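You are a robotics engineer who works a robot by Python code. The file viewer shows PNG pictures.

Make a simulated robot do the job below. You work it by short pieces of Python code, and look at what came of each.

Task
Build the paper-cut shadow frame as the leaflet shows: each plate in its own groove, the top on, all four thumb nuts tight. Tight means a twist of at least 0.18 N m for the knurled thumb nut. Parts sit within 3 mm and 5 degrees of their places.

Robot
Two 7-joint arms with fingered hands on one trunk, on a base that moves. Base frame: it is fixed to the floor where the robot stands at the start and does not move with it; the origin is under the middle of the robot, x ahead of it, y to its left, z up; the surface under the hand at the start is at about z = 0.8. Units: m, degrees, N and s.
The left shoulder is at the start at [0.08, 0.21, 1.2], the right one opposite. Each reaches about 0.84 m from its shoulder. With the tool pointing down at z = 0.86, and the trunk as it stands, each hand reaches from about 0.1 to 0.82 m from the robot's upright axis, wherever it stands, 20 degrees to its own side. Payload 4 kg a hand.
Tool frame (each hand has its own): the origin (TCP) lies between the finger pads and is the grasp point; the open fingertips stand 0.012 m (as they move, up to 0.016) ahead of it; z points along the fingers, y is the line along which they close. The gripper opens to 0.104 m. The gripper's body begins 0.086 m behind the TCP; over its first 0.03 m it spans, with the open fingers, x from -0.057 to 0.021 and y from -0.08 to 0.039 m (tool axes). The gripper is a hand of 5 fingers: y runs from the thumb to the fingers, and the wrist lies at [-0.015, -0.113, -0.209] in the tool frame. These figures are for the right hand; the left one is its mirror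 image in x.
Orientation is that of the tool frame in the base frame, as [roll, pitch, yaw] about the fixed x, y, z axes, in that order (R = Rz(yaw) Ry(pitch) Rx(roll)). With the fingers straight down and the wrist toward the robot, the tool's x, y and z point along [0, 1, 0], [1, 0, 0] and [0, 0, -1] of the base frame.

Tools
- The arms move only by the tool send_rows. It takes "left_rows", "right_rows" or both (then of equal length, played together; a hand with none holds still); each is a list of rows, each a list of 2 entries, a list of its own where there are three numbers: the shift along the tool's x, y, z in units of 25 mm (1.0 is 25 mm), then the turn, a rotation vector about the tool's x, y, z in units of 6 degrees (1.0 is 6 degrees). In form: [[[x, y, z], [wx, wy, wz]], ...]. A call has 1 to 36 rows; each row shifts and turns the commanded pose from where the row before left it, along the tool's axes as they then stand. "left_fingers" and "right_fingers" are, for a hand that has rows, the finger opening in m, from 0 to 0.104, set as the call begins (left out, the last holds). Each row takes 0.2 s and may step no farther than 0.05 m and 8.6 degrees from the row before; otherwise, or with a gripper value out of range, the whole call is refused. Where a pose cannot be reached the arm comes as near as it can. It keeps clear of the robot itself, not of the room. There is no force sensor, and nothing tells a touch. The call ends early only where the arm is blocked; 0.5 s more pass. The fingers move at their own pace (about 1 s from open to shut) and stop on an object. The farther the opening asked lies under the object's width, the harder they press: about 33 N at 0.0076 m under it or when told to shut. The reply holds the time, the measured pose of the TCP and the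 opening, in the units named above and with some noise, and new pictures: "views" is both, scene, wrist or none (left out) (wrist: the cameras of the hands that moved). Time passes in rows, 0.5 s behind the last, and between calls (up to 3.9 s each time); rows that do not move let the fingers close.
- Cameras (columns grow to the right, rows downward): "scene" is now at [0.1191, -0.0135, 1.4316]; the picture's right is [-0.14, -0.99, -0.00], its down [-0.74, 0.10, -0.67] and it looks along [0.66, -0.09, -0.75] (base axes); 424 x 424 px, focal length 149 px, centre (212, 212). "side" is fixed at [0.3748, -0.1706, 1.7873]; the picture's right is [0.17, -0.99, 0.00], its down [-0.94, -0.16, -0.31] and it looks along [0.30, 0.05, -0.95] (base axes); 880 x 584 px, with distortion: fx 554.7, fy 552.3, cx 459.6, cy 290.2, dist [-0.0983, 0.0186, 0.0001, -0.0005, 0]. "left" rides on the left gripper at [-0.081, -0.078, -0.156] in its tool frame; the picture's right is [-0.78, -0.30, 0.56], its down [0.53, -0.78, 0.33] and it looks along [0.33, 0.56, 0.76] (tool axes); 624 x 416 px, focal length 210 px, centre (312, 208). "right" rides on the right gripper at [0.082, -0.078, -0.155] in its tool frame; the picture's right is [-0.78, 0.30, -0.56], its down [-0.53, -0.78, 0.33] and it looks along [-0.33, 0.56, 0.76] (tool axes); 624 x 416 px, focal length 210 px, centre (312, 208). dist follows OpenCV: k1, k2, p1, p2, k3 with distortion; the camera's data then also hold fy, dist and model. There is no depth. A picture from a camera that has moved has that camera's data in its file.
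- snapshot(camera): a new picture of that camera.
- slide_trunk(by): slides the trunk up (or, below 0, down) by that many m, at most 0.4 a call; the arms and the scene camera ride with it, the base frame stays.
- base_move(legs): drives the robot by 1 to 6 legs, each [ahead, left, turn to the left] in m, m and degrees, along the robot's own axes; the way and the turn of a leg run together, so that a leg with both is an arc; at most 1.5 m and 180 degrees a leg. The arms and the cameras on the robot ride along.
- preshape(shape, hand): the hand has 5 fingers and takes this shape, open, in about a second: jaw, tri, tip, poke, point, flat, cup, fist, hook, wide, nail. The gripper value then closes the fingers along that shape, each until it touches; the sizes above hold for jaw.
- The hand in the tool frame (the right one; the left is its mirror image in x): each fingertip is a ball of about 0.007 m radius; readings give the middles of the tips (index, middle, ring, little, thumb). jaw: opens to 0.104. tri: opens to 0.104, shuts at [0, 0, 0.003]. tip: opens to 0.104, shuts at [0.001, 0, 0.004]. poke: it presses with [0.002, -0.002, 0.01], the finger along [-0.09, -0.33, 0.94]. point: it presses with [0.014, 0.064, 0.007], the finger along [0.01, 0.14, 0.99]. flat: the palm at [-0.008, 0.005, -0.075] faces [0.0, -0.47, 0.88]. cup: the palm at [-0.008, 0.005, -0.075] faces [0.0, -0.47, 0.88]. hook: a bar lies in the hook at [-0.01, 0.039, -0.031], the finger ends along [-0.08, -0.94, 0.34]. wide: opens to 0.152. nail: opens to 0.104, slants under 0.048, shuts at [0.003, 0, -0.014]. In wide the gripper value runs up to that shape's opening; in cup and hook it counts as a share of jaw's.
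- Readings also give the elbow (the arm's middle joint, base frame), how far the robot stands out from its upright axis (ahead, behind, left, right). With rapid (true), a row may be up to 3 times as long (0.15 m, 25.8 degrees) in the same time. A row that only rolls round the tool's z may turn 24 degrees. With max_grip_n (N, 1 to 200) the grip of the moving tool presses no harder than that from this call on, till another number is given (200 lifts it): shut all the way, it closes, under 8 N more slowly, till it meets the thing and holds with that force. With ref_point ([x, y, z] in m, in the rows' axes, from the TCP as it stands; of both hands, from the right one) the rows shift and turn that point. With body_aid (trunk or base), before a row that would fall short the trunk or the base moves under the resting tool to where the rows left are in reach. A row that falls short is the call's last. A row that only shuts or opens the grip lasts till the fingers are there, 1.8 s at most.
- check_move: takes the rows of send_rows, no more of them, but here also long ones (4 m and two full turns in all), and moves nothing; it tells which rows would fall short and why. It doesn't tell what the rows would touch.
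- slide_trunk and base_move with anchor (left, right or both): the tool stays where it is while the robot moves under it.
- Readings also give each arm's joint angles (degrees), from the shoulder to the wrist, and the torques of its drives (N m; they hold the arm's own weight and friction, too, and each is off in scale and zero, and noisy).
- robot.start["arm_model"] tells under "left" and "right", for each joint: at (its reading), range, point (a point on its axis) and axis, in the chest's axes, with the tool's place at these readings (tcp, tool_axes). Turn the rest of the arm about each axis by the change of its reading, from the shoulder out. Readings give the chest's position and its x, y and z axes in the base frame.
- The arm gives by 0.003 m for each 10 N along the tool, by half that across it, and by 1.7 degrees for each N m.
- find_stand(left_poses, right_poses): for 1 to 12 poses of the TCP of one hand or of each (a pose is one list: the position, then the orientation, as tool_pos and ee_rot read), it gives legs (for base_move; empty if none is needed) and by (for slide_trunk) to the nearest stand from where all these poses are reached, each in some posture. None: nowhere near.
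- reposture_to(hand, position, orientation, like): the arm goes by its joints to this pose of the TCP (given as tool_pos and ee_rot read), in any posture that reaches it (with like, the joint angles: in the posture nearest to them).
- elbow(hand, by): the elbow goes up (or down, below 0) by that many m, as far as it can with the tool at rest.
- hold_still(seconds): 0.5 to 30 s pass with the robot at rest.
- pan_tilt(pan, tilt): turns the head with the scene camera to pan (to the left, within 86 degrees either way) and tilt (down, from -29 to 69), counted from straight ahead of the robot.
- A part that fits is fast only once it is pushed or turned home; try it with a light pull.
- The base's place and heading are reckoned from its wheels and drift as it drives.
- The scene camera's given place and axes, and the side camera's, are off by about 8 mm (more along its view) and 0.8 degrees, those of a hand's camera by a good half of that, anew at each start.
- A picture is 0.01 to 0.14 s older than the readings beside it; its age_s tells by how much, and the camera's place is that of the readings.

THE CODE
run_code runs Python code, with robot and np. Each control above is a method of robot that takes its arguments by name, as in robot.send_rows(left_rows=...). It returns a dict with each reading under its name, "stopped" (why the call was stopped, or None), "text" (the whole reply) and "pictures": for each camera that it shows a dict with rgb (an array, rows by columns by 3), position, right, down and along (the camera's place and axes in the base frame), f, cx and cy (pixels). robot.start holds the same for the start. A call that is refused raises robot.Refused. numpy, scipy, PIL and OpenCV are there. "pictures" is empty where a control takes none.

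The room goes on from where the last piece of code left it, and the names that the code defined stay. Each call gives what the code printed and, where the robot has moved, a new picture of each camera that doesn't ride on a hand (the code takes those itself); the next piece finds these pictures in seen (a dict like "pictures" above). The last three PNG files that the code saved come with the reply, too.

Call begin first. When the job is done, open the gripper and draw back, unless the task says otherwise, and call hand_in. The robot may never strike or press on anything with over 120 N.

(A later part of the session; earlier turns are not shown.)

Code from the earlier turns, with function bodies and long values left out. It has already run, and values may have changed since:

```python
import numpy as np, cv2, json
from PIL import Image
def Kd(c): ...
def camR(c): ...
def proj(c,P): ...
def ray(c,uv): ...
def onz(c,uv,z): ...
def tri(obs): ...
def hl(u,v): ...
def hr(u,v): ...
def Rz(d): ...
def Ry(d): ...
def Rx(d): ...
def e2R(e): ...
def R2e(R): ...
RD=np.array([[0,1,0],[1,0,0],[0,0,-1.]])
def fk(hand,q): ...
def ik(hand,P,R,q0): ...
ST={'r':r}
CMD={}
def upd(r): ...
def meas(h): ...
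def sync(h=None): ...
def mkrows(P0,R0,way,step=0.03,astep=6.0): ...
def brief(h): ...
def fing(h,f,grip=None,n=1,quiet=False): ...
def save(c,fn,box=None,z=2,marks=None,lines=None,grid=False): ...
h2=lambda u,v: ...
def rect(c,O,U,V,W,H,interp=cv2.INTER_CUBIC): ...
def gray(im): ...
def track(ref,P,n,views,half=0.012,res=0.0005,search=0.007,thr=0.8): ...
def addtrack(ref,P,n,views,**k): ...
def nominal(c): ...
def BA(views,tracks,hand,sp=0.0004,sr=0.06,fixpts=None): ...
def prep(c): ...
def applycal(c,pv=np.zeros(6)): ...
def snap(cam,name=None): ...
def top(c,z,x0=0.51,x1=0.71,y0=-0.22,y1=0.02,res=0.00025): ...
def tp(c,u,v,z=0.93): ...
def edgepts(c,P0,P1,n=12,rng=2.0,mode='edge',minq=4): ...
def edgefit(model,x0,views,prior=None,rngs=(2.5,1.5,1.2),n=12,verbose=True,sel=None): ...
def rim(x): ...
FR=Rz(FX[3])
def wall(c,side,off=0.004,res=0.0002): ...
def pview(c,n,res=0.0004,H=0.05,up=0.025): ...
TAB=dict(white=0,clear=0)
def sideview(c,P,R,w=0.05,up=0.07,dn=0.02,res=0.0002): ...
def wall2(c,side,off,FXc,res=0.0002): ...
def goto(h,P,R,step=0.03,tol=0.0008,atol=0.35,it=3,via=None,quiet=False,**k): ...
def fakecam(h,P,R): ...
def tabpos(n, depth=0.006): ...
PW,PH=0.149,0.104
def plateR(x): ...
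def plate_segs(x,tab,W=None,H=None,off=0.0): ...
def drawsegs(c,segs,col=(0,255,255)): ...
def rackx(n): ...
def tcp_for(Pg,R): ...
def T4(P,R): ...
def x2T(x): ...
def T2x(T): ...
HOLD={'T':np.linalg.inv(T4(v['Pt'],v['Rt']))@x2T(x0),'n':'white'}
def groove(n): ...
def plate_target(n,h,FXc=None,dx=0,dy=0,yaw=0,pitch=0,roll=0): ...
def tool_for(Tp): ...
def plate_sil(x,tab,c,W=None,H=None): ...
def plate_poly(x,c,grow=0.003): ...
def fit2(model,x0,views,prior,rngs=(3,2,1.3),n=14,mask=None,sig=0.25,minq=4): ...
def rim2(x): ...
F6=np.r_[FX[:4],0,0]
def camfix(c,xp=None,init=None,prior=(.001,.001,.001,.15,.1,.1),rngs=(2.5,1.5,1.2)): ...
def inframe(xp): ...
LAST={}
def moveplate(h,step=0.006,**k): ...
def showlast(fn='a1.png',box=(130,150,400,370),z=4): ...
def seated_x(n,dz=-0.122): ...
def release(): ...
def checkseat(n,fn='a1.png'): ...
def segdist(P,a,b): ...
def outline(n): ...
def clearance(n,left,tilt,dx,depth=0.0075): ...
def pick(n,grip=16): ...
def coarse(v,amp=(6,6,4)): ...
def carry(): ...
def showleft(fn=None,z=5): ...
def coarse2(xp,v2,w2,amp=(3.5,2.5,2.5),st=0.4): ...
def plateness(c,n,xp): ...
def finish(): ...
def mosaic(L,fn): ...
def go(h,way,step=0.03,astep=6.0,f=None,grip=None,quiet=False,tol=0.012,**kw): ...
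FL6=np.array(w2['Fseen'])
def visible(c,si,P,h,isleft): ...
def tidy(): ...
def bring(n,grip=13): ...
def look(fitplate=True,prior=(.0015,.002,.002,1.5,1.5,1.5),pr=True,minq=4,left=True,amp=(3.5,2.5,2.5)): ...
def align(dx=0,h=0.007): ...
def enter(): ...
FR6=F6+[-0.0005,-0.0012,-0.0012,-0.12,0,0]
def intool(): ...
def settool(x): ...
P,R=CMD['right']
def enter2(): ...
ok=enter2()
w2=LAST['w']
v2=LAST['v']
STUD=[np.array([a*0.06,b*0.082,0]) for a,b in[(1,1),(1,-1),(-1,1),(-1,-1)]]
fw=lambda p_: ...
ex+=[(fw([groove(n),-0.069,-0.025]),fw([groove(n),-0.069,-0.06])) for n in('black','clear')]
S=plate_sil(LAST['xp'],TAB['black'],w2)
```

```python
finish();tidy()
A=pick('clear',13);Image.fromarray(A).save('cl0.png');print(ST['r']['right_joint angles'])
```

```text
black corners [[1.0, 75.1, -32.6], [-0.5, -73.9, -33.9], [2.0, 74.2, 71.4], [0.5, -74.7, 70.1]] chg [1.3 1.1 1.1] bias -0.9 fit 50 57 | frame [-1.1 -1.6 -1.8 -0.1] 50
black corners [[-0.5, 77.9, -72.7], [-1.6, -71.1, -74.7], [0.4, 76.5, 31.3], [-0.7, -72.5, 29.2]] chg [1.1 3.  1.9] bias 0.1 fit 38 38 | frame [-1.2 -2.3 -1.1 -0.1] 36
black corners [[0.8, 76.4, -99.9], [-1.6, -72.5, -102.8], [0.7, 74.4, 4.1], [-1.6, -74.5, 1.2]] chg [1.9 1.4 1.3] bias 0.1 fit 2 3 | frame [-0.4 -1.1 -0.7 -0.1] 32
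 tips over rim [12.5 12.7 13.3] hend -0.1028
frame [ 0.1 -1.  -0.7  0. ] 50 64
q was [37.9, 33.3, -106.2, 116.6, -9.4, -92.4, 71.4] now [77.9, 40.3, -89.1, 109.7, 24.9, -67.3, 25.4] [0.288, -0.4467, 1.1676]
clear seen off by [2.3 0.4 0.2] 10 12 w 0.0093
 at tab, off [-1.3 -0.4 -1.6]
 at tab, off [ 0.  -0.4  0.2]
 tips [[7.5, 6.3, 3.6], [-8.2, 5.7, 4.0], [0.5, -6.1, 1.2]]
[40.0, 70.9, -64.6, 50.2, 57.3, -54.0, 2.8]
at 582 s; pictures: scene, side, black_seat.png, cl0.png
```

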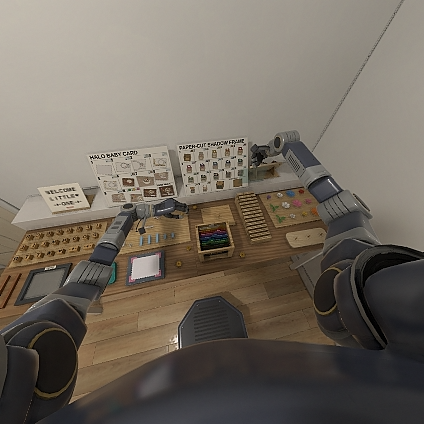

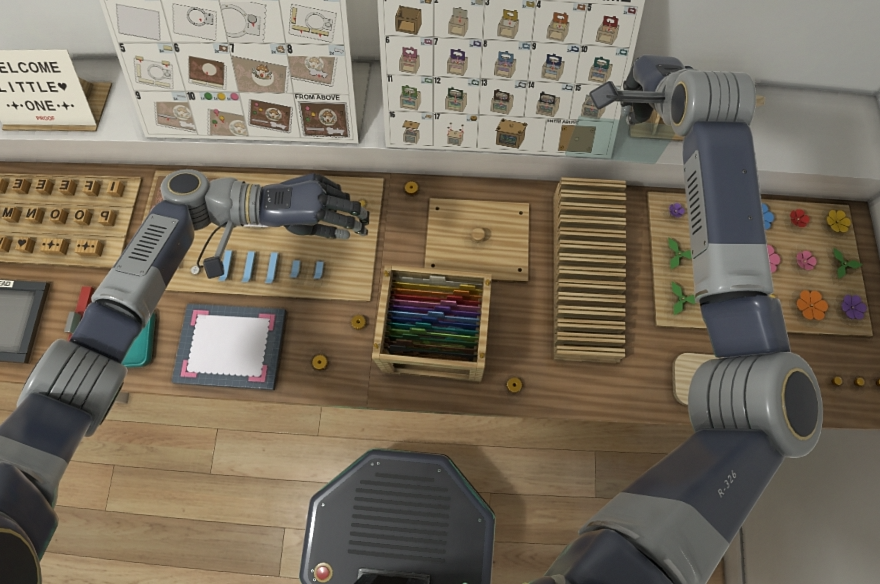

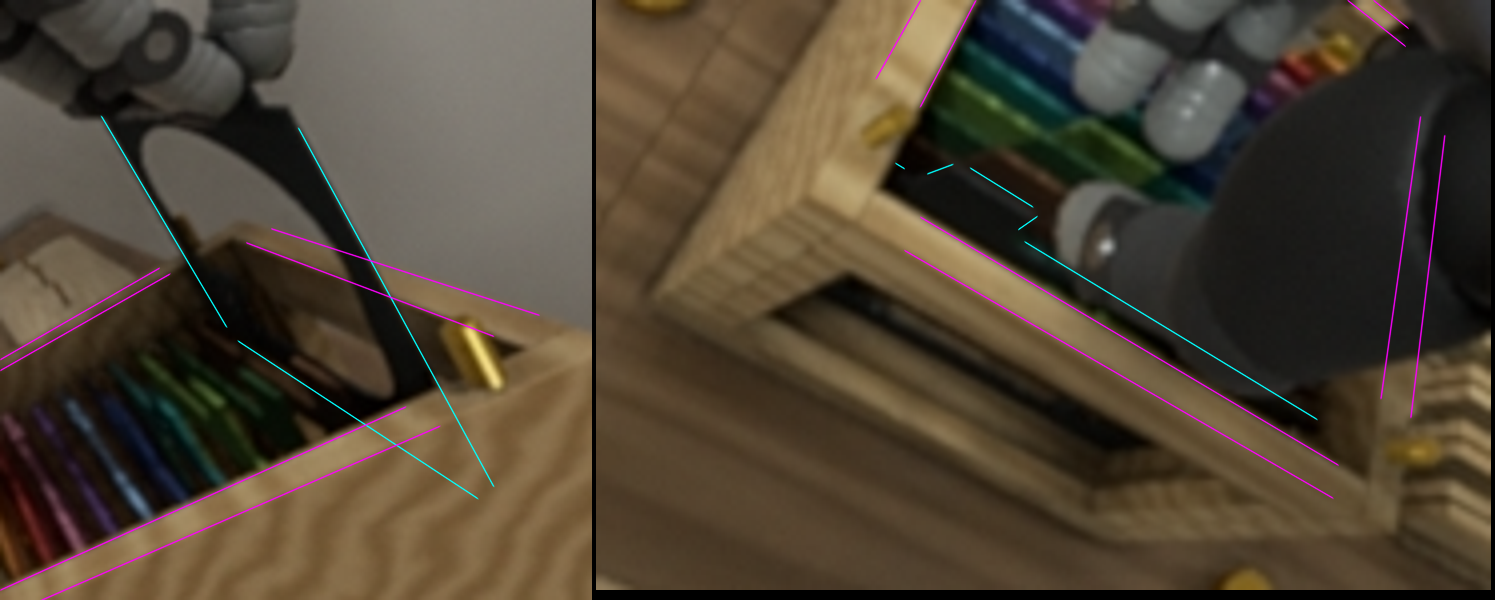

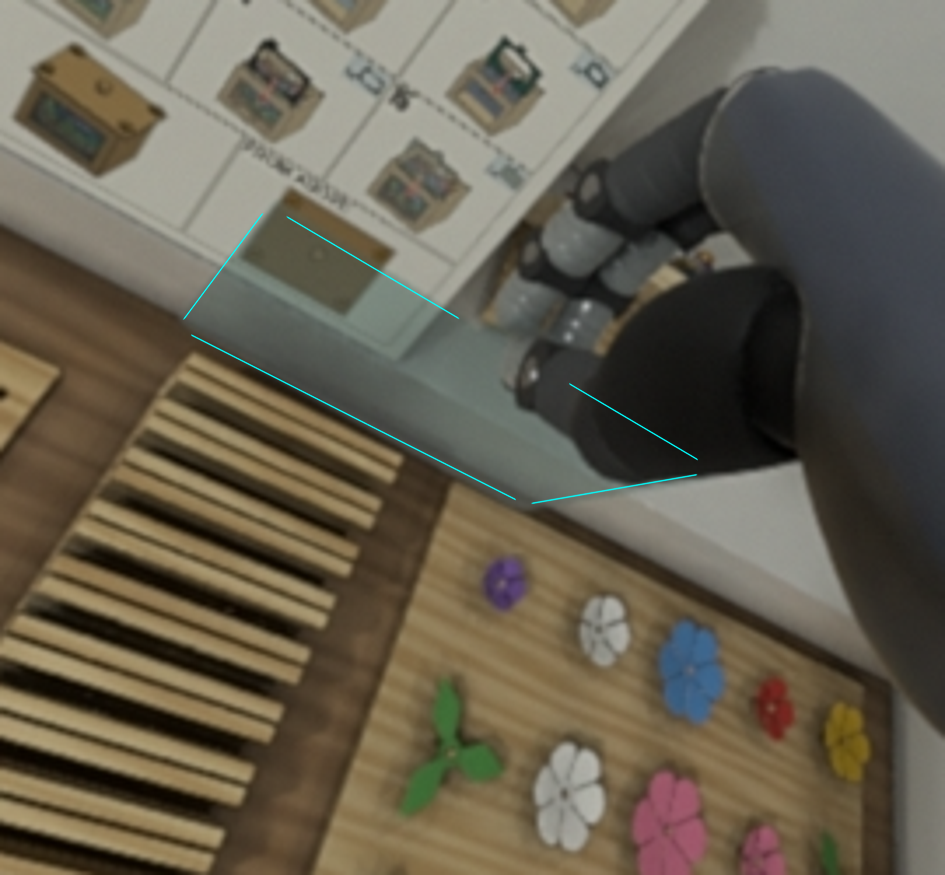

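```python
carry();v=snap('right');w=snap('left')
xp=T2x(T4(v['Pt'],v['Rt'])@HOLD['T'])
def tint(c):
    im=c['rgb'].astype(np.float32);return (im[...,1]+im[...,2])/2-im[...,0]
a_=save(v,None,(160,180,400,340),z=3.7);b_=save(w,None,(390,20,590,220),z=4)
t1=np.clip(128+tint(v)*3,0,255).astype(np.uint8);t2=np.clip(128+tint(w)*8,0,255).astype(np.uint8)
mosaic([a_,b_],'cl1.png');mosaic([save(np.dstack([t1]*3),None,(160,180,400,340),z=3.7,lines=drawsegs(v,plate_sil(xp,0,v))),save(np.dstack([t2]*3),None,(390,20,590,220),z=4)],'cl2.png')
```

```text
right t=586.6 P=[ 0.5384 -0.0998  1.0866] e=[175.2, 0.0, 94.3] err(mm)=[-0.7 -0.6 -1.3] [ 0.  -0.3 -0.1] w=0.0 q=[45.5, 42.2, -103.6, 127.4, 1.9, -97.6, 70.1] chest z=1.3944
at 587 s; pictures: scene, side, cl1.png, cl2.png
```

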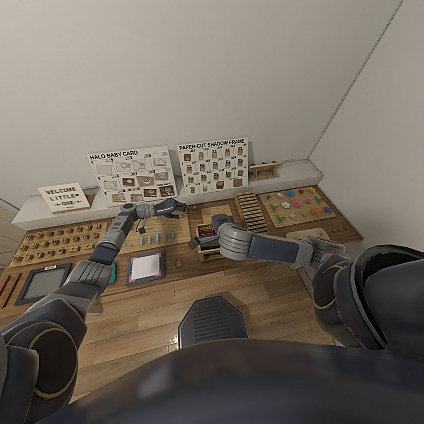

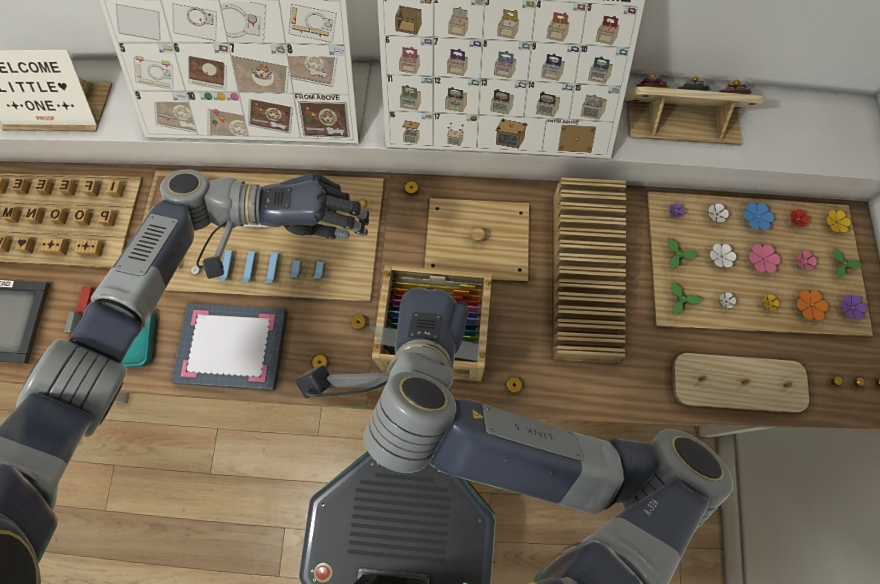

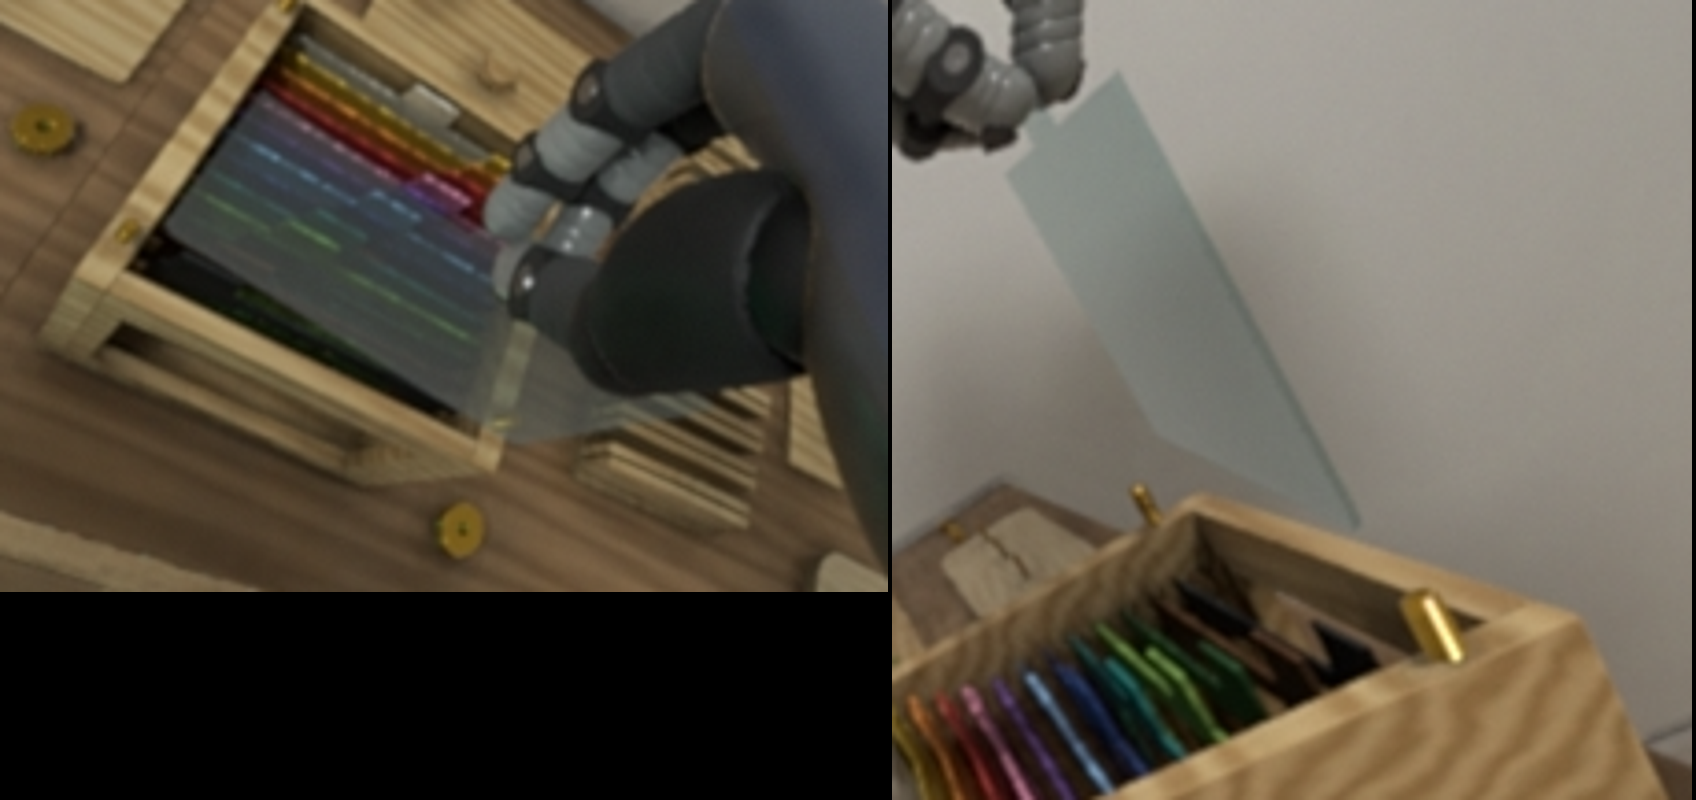

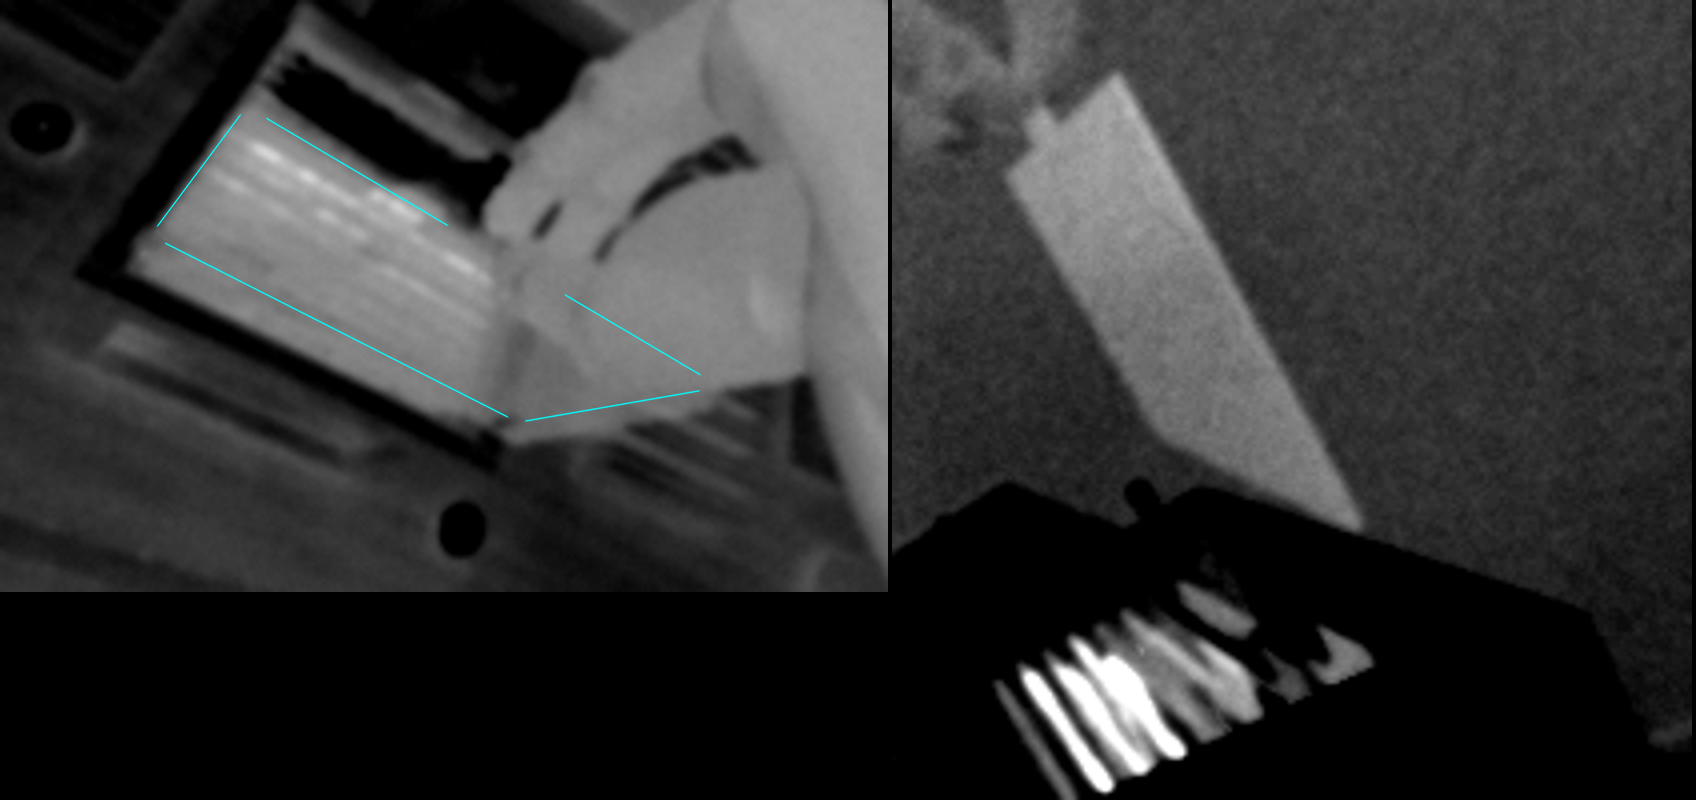

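```python
def look(fitplate=True,prior=(.0015,.002,.002,1.5,1.5,1.5),pr=True,minq=3,left=True,amp=(3.5,2.5,2.5)):
    v=snap('right');n=HOLD['n']
    xp=T2x(T4(v['Pt'],v['Rt'])@HOLD['T'])
    v2=camfix(v,xp,init=FR6);xp0=T2x(T4(v2['Pt'],v2['Rt'])@HOLD['T'])
    w2=camfix(snap('left'),xp,init=FL6,prior=(.001,.0007,.001,.1,.1,.1))
    vc=dict(v2);im=v2['rgb'].astype(np.float32);m_=im[...,2]-0.3*im[...,0];vc['rgb']=vc['f32']=np.repeat(m_[...,None],3,2).astype(np.float32)
    wc=dict(w2);m_=cv2.GaussianBlur(tint(w2),(0,0),0.6)*2.5;wc['rgb']=wc['f32']=np.repeat(m_[...,None],3,2).astype(np.float32)
    h=inframe(xp0)[:2,2].mean()/1000
    xp1,gj=coarse2(xp0,vc,wc,amp=amp) if h>-0.05 else (xp0,0)
    def mask(c,si,uv):
        Ps=np.array(plate_sil(xp1,TAB[n],c)[si]);u=proj(c,Ps);s=(uv-u[0])@(u[1]-u[0])/((u[1]-u[0])@(u[1]-u[0]))
        return visible(c,si,Ps[0]+(Ps[1]-Ps[0])*s,h,c['cam']=='left')
    xa,ia=fit2(lambda x,c:plate_sil(x,TAB[n],c),xp1,[vc,wc],np.array(prior),rngs=(3,2,1.3),mask=mask,minq=minq,sig=0.35)
    dch=inframe(xa)-inframe(xp0)
    if fitplate: HOLD['T']=np.linalg.inv(T4(v2['Pt'],v2['Rt']))@x2T(xa)
    LAST.update(v=v2,w=w2,vc=vc,wc=wc,xp=xa,info=ia,Q=inframe(xa),dch=dch,Qpred=inframe(xp0))
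    if pr: print(n,'corners',inframe(xa).tolist(),'chg',np.abs(dch).max(0).round(1),'fit',ia['inl'],ia['n'],'| frame',np.round((v2['Fseen']-F6)[:4]*[1000,1000,1000,1],1),v2['info']['inl'])
    return v2
settool([-0.001,0,-0.0142,-2,8,0]);look(amp=(5,5,3));look();print(intool());mosaic([showlast(None,z=3.5),showleft(z=5)],'cl1.png')
```

```text
clear corners [[4.9, 71.9, 30.3], [-8.1, -76.5, 29.9], [6.8, 71.5, 134.3], [-6.1, -77.0, 133.9]] chg [8.4 2.9 2.8] fit 94 119 | frame [-0.5 -0.8 -1.8 -0.2] 45
clear corners [[4.7, 71.9, 30.3], [-8.2, -76.5, 30.0], [6.9, 71.5, 134.3], [-6.0, -76.9, 134.0]] chg [0.2 0.1 0.1] fit 95 121 | frame [-0.5 -0.7 -1.8 -0.2] 48
[-0.0003 -0.0024 -0.0168 -4.9769  6.0679 -0.3447]
at 587 s; pictures: cl1.png
```

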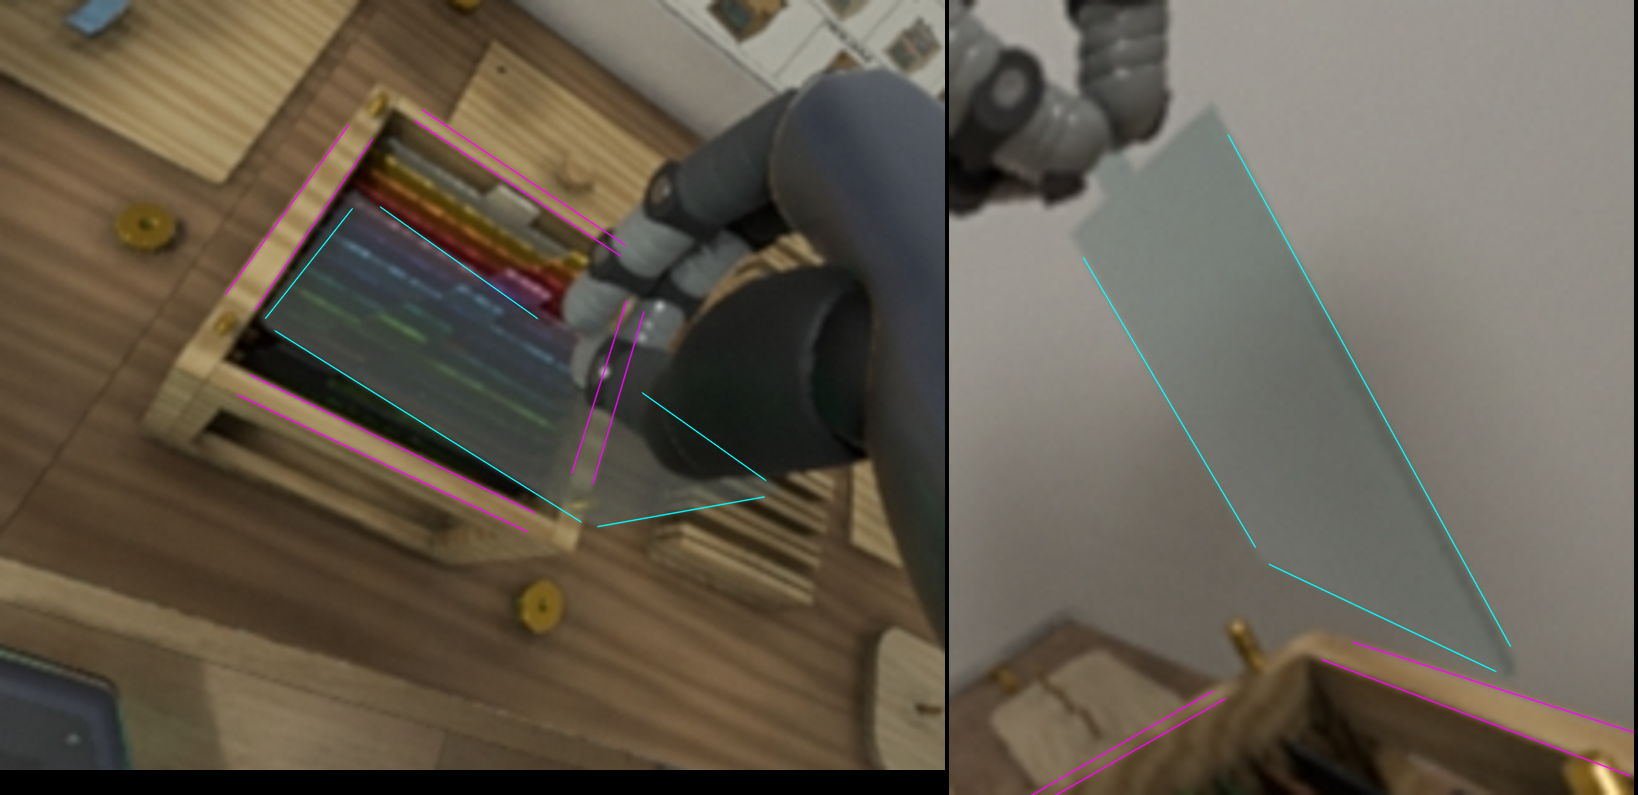

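```python
moveplate(0.022);look()
mosaic([showlast(None,z=3.5),showleft(z=5)],'x.png')
```

```text
clear corners [[0.5, 75.3, 21.6], [0.6, -73.7, 20.3], [-0.4, 74.4, 125.6], [-0.3, -74.6, 124.3]] chg [0.6 0.8 0.7] fit 89 122 | frame [-0.7 -0.6 -1.7 -0.1] 45
at 588 s; pictures: scene, side, x.png
```

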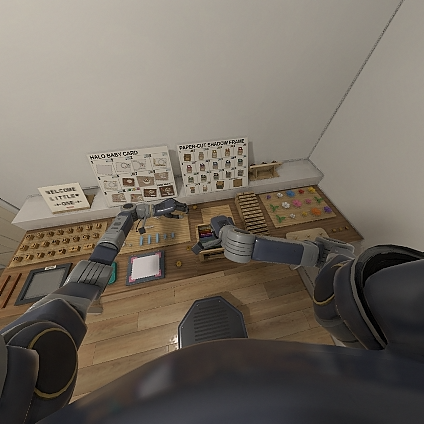

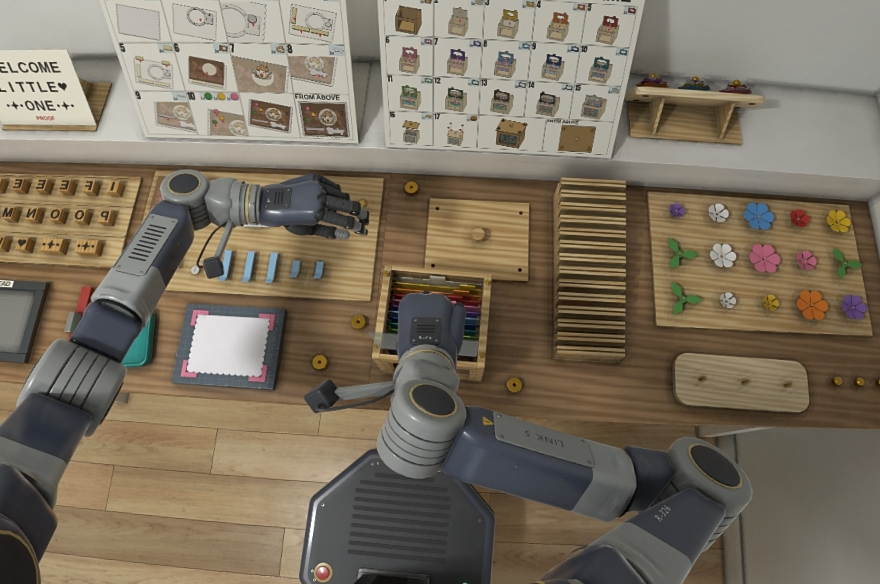

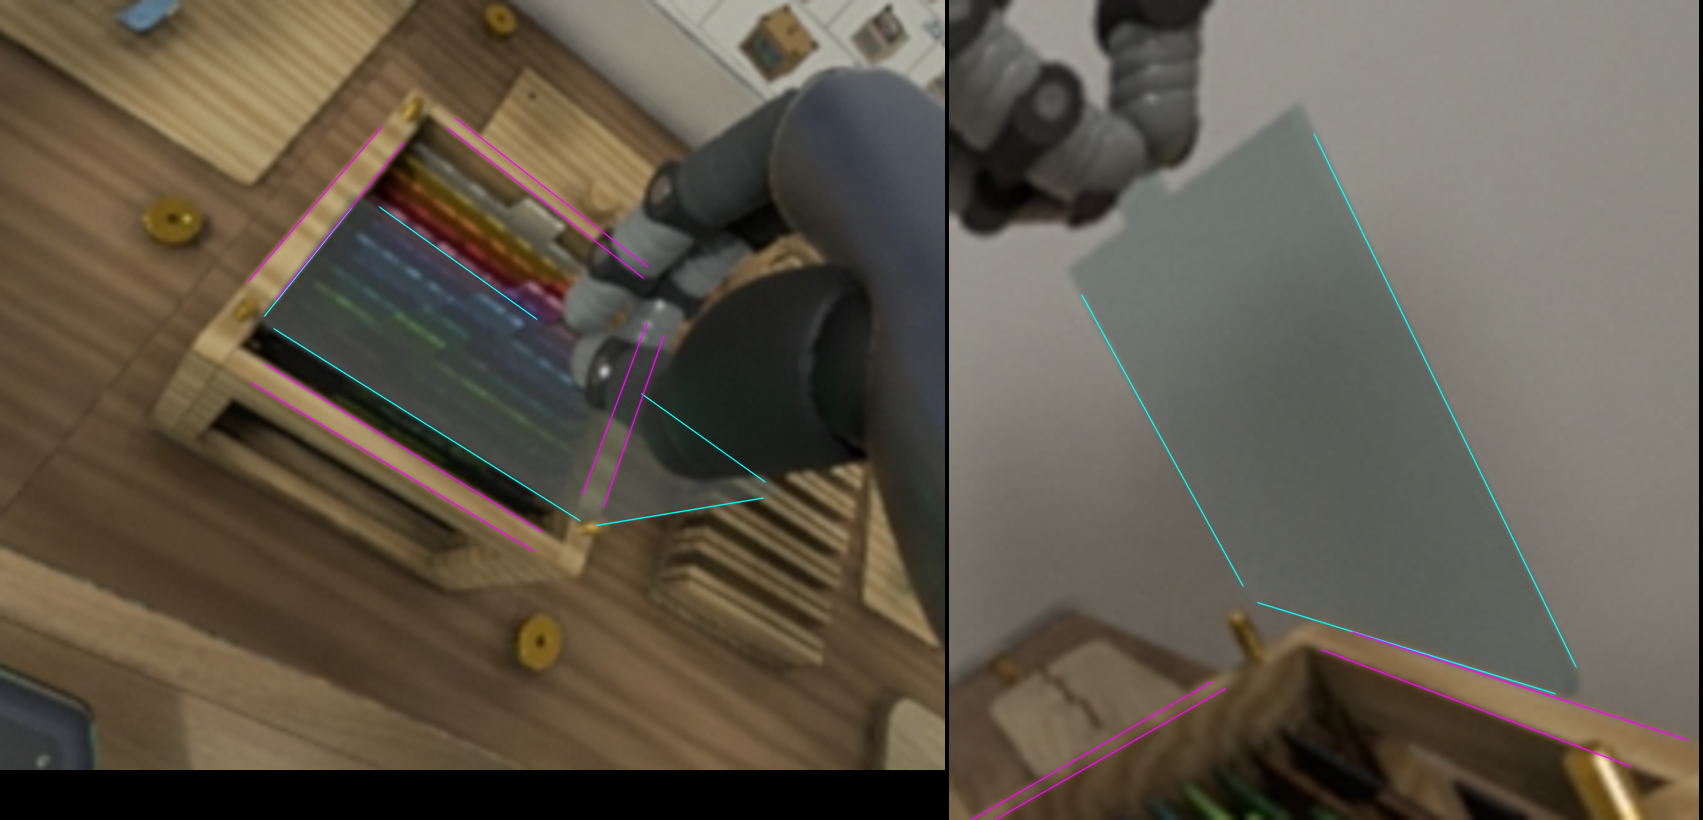

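```python
ok=enter2();print(ok)
mosaic([showlast(None,z=3.5),showleft(z=5)],'x.png')
```

```text
clear corners [[-1.1, 75.2, 13.9], [-0.2, -73.5, 5.3], [-0.1, 69.2, 117.7], [0.8, -79.6, 109.1]] chg [0.9 2.4 0.8] fit 78 136 | frame [-0.2 -1.5 -1.5 -0.2] 40
clear corners [[0.1, 75.1, 14.5], [-0.3, -73.6, 6.3], [-0.2, 69.4, 118.4], [-0.6, -79.4, 110.1]] chg [0.8 0.3 0.8] fit 100 134 | frame [ 0.1 -1.4 -1.5 -0.1] 45
clear corners [[0.2, 75.7, 15.6], [-0.2, -73.0, 5.8], [-0.1, 68.9, 119.3], [-0.4, -79.8, 109.6]] chg [0.2 0.8 0.7] fit 89 135 | frame [-0.3 -1.2 -1.3 -0.1] 48
clear corners [[0.5, 75.6, 5.2], [1.5, -73.2, -3.6], [-0.0, 69.4, 109.0], [1.1, -79.3, 100.2]] chg [0.4 0.8 1.3] fit 72 90 | frame [-0.   0.2 -1.3 -0.1] 46
clear corners [[0.4, 75.5, 4.7], [0.1, -73.3, -3.2], [2.3, 69.9, 108.6], [2.0, -78.9, 100.6]] chg [1.4 1.2 0.4] fit 70 101 | frame [ 0.1 -1.6 -1.5 -0.2] 44
clear corners [[0.2, 74.7, 4.8], [-0.1, -74.0, -3.4], [-0.3, 69.0, 108.6], [-0.6, -79.7, 100.4]] chg [0.6 1.3 0.7] fit 81 98 | frame [ 0.2 -1.  -1.2 -0.1] 46
clear corners [[1.1, 75.9, -9.7], [-1.9, -73.0, -12.4], [0.5, 74.0, 94.3], [-2.5, -74.9, 91.6]] chg [2.8 1.1 1.1] fit 66 88 | frame [-0.4 -0.9 -1.7 -0.1] 35
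True
at 593 s; pictures: scene, side, x.png
```

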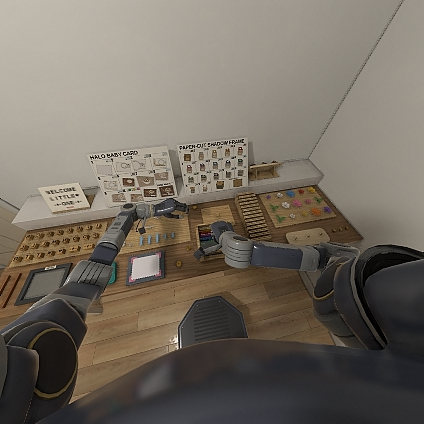

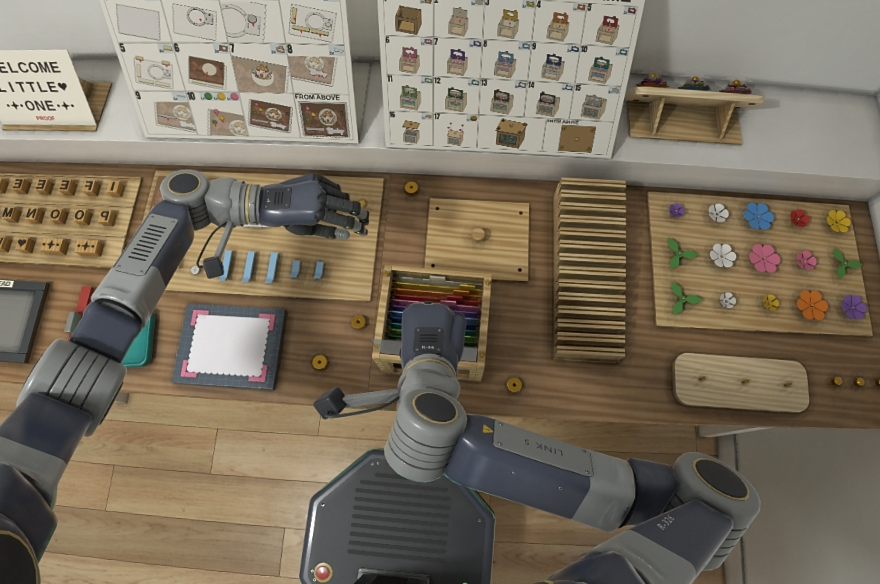

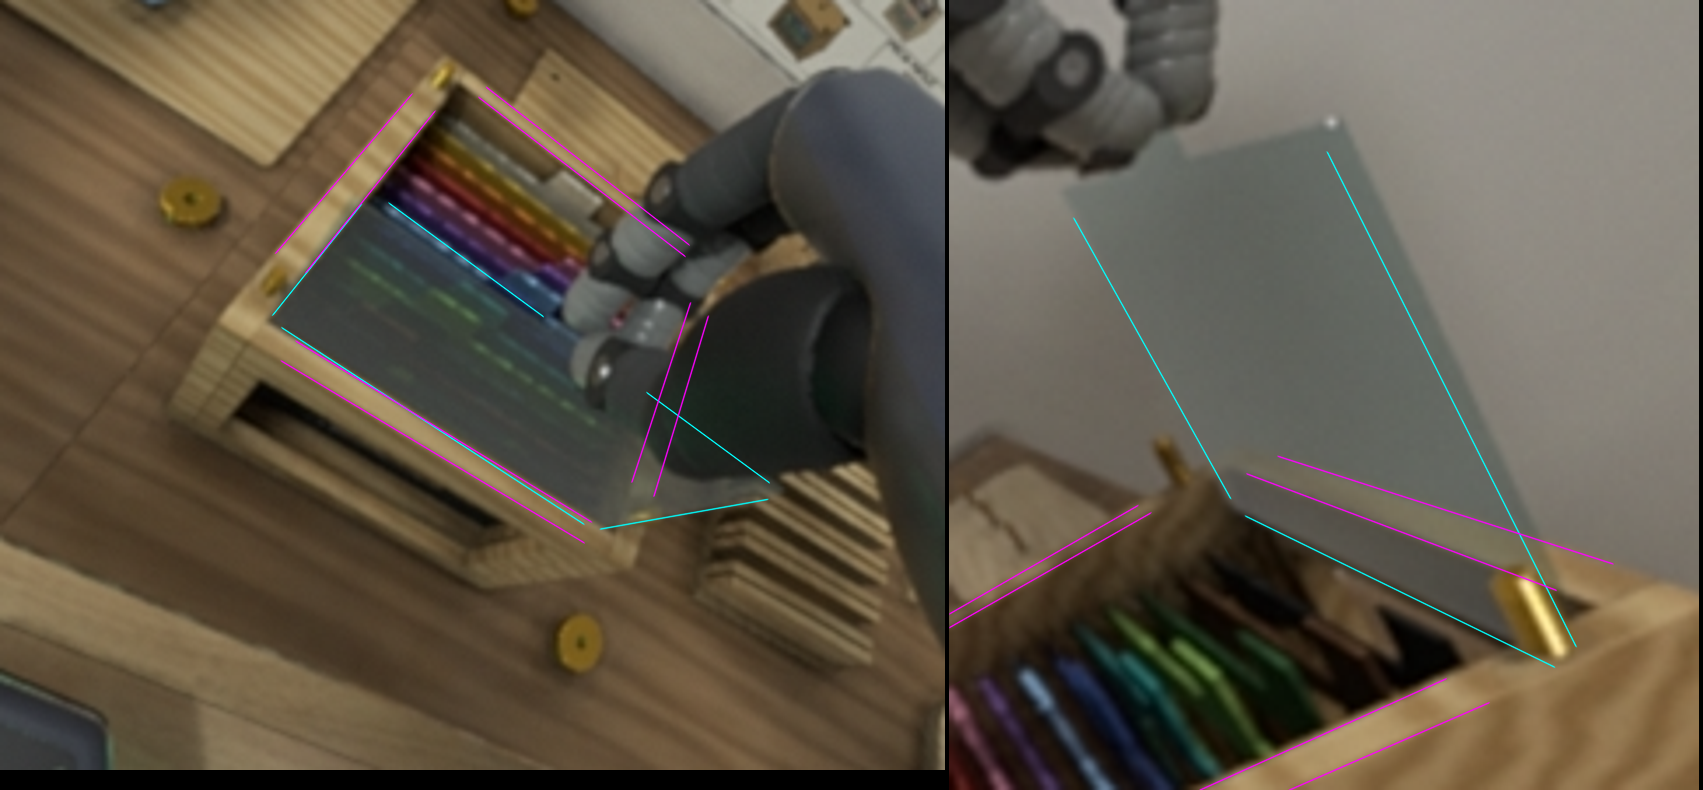

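```python
look(amp=(5,2.5,2.5));look(amp=(5,2.5,2.5))
mosaic([showlast(None,z=3.5),showleft(z=5)],'x.png')
```

```text
clear corners [[0.9, 76.1, -9.6], [-1.7, -72.8, -12.7], [0.4, 73.9, 94.4], [-2.3, -75.0, 91.2]] chg [0.2 0.2 0.4] fit 63 89 | frame [-0.4 -0.9 -1.7 -0.1] 35
clear corners [[0.7, 76.1, -9.3], [-1.8, -72.8, -12.5], [0.2, 73.9, 94.7], [-2.3, -75.0, 91.5]] chg [0.3 0.1 0.4] fit 65 88 | frame [-0.4 -0.9 -1.6 -0.1] 37
at 593 s; pictures: x.png
```

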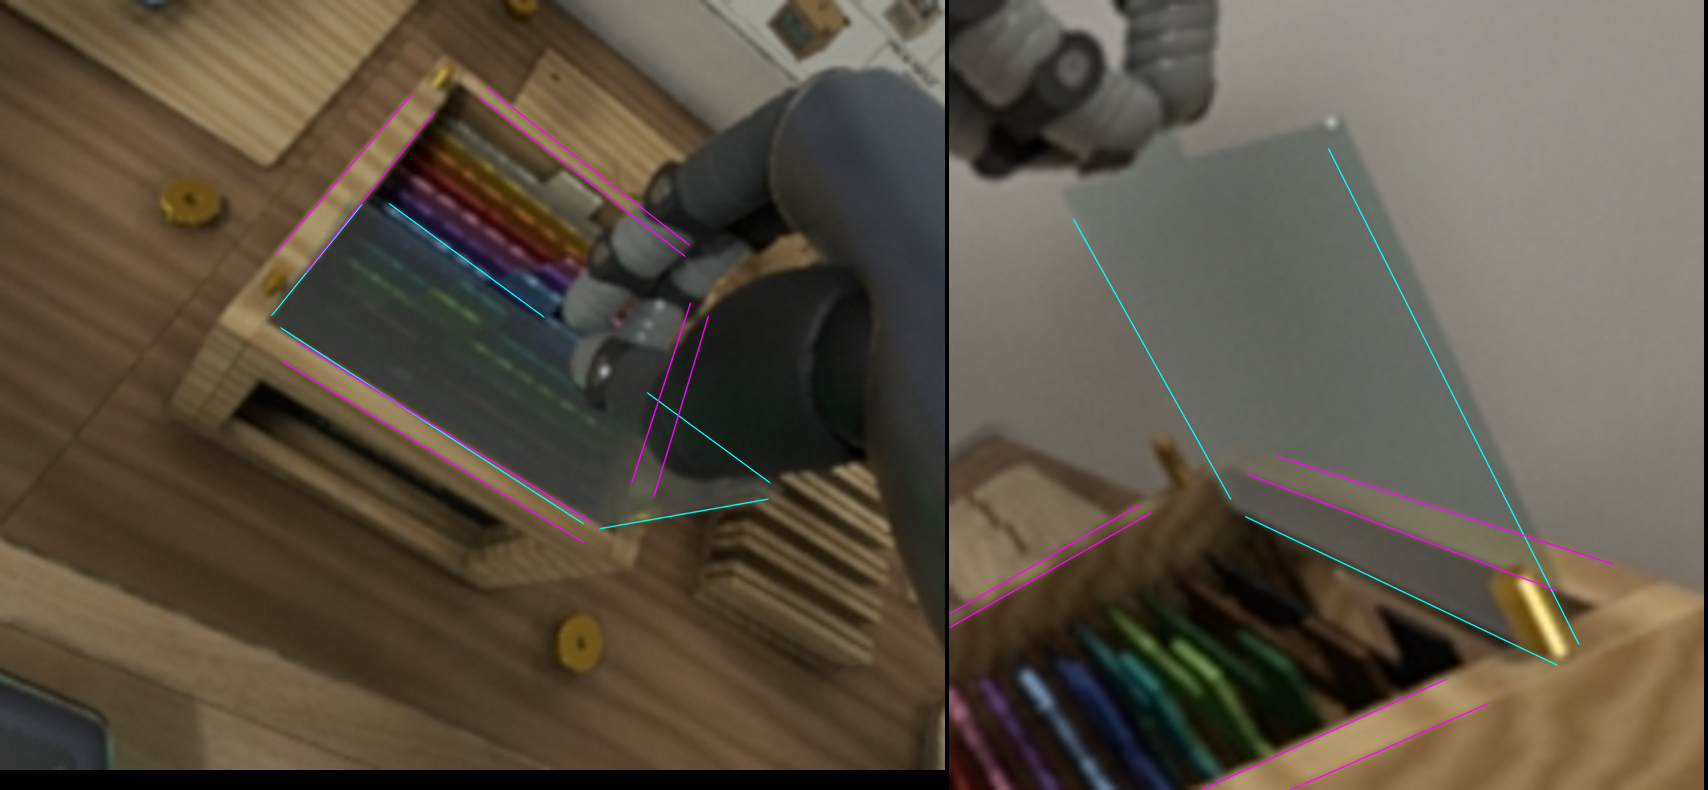

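```python
def visible(c,si,P,h,isleft):
    if isleft and si<2: return P[2]>F6[2]+0.012
    if h>-0.016 and not isleft: return True
    if si>3:
        if isleft: return h>0.003
        Pf=FR.T@(P-F6[:3]);Cf=FR.T@(c['position']-F6[:3]);s=(0-Pf[2])/(Cf[2]-Pf[2]);X=Pf+(Cf-Pf)*s
        return h>-0.05 and abs(Pf[1])<0.062 and X[0]>-0.067 and abs(X[1])<0.072
    if si<2: return True
    return P[2]>F6[2]+(0.012 if isleft else 0.004)
look(amp=(5,2.5,2.5));look(amp=(5,2.5,2.5))
mosaic([showlast(None,z=3.5),showleft(z=5)],'x.png')
print(T2x(HOLD['T']))
```

```text
clear corners [[0.7, 74.6, -10.2], [-2.3, -74.4, -9.6], [0.7, 75.0, 93.8], [-2.3, -74.0, 94.4]] chg [0.6 1.6 2.9] fit 67 105 | frame [-0.4 -0.9 -1.7 -0.1] 35
clear corners [[0.7, 74.9, -10.0], [-2.1, -74.1, -9.4], [0.5, 75.3, 94.0], [-2.3, -73.7, 94.6]] chg [0.3 0.3 0.3] fit 69 110 | frame [-0.4 -0.9 -1.6 -0.1] 37
[ -0.0023   0.0009   0.0151  95.9135  -6.3225 178.2156]
at 593 s; pictures: x.png
```

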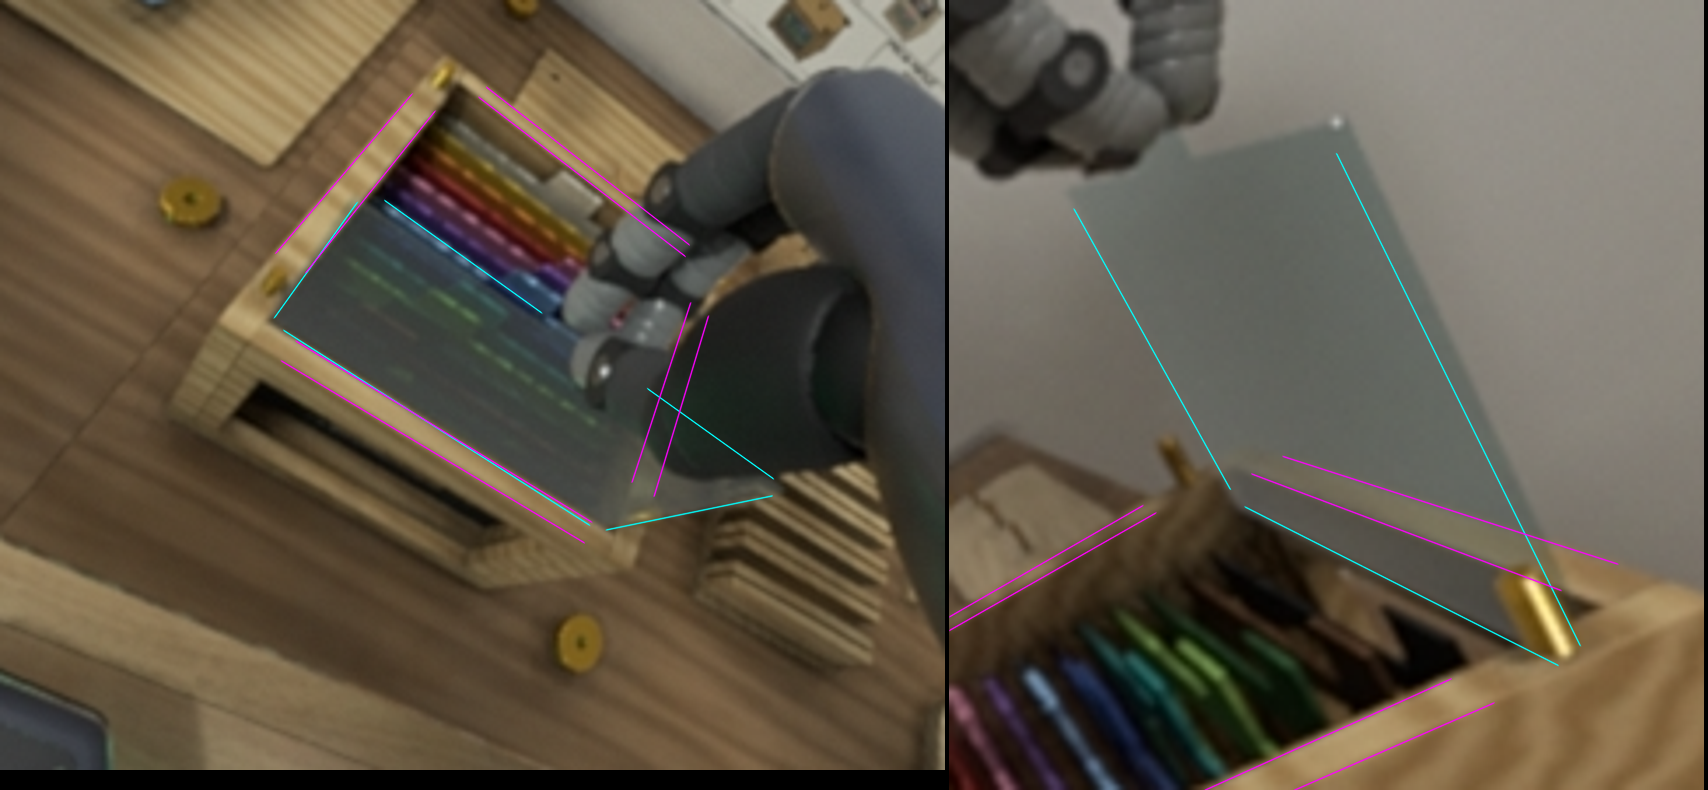

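```python
def visible(c,si,P,h,isleft):
    if isleft and si<2: return si==0 and h>-0.085
    if h>-0.016 and not isleft: return True
    if si>3:
        if isleft: return h>0.003
        Pf=FR.T@(P-F6[:3]);Cf=FR.T@(c['position']-F6[:3]);s=(0-Pf[2])/(Cf[2]-Pf[2]);X=Pf+(Cf-Pf)*s
        return h>-0.05 and abs(Pf[1])<0.062 and X[0]>-0.067 and abs(X[1])<0.072
    if si<2: return True
    return P[2]>F6[2]+(0.012 if isleft else 0.004)
v=LAST['v'];w=LAST['w'];xp=LAST['xp']
Tp=x2T(xp);cs=np.array([Tp[:3,3]+Tp[:3,:3]@np.array([0,a*PW/2,b]) for b in (-PH,0) for a in (1,-1)])
print(proj(v,cs).round(1),proj(w,cs).round(1),w['position'],v['position'])
a=proj(v,cs);lo=a.min(0)-20;hi=a.max(0)+20
save(v,'a1.png',(*lo,*hi),z=8)
a=proj(w,cs);lo=a.min(0)-20;hi=a.max(0)+20
save(w,'a2.png',(*lo,*hi),z=7)
save(LAST['wc'],'a3.png',(*lo,*hi),z=7) if False else None
```

```text
[[207.9 241.3]
 [301.3 301. ]
 [234.3 204.5]
 [354.1 290. ]] [[535.  188.3]
 [466.5 154.2]
 [481.   79.7]
 [431.9  92. ]] [0.5938 0.192  1.0649] [ 0.4306 -0.0355  1.1992]
at 593 s; pictures: a1.png, a2.png
```

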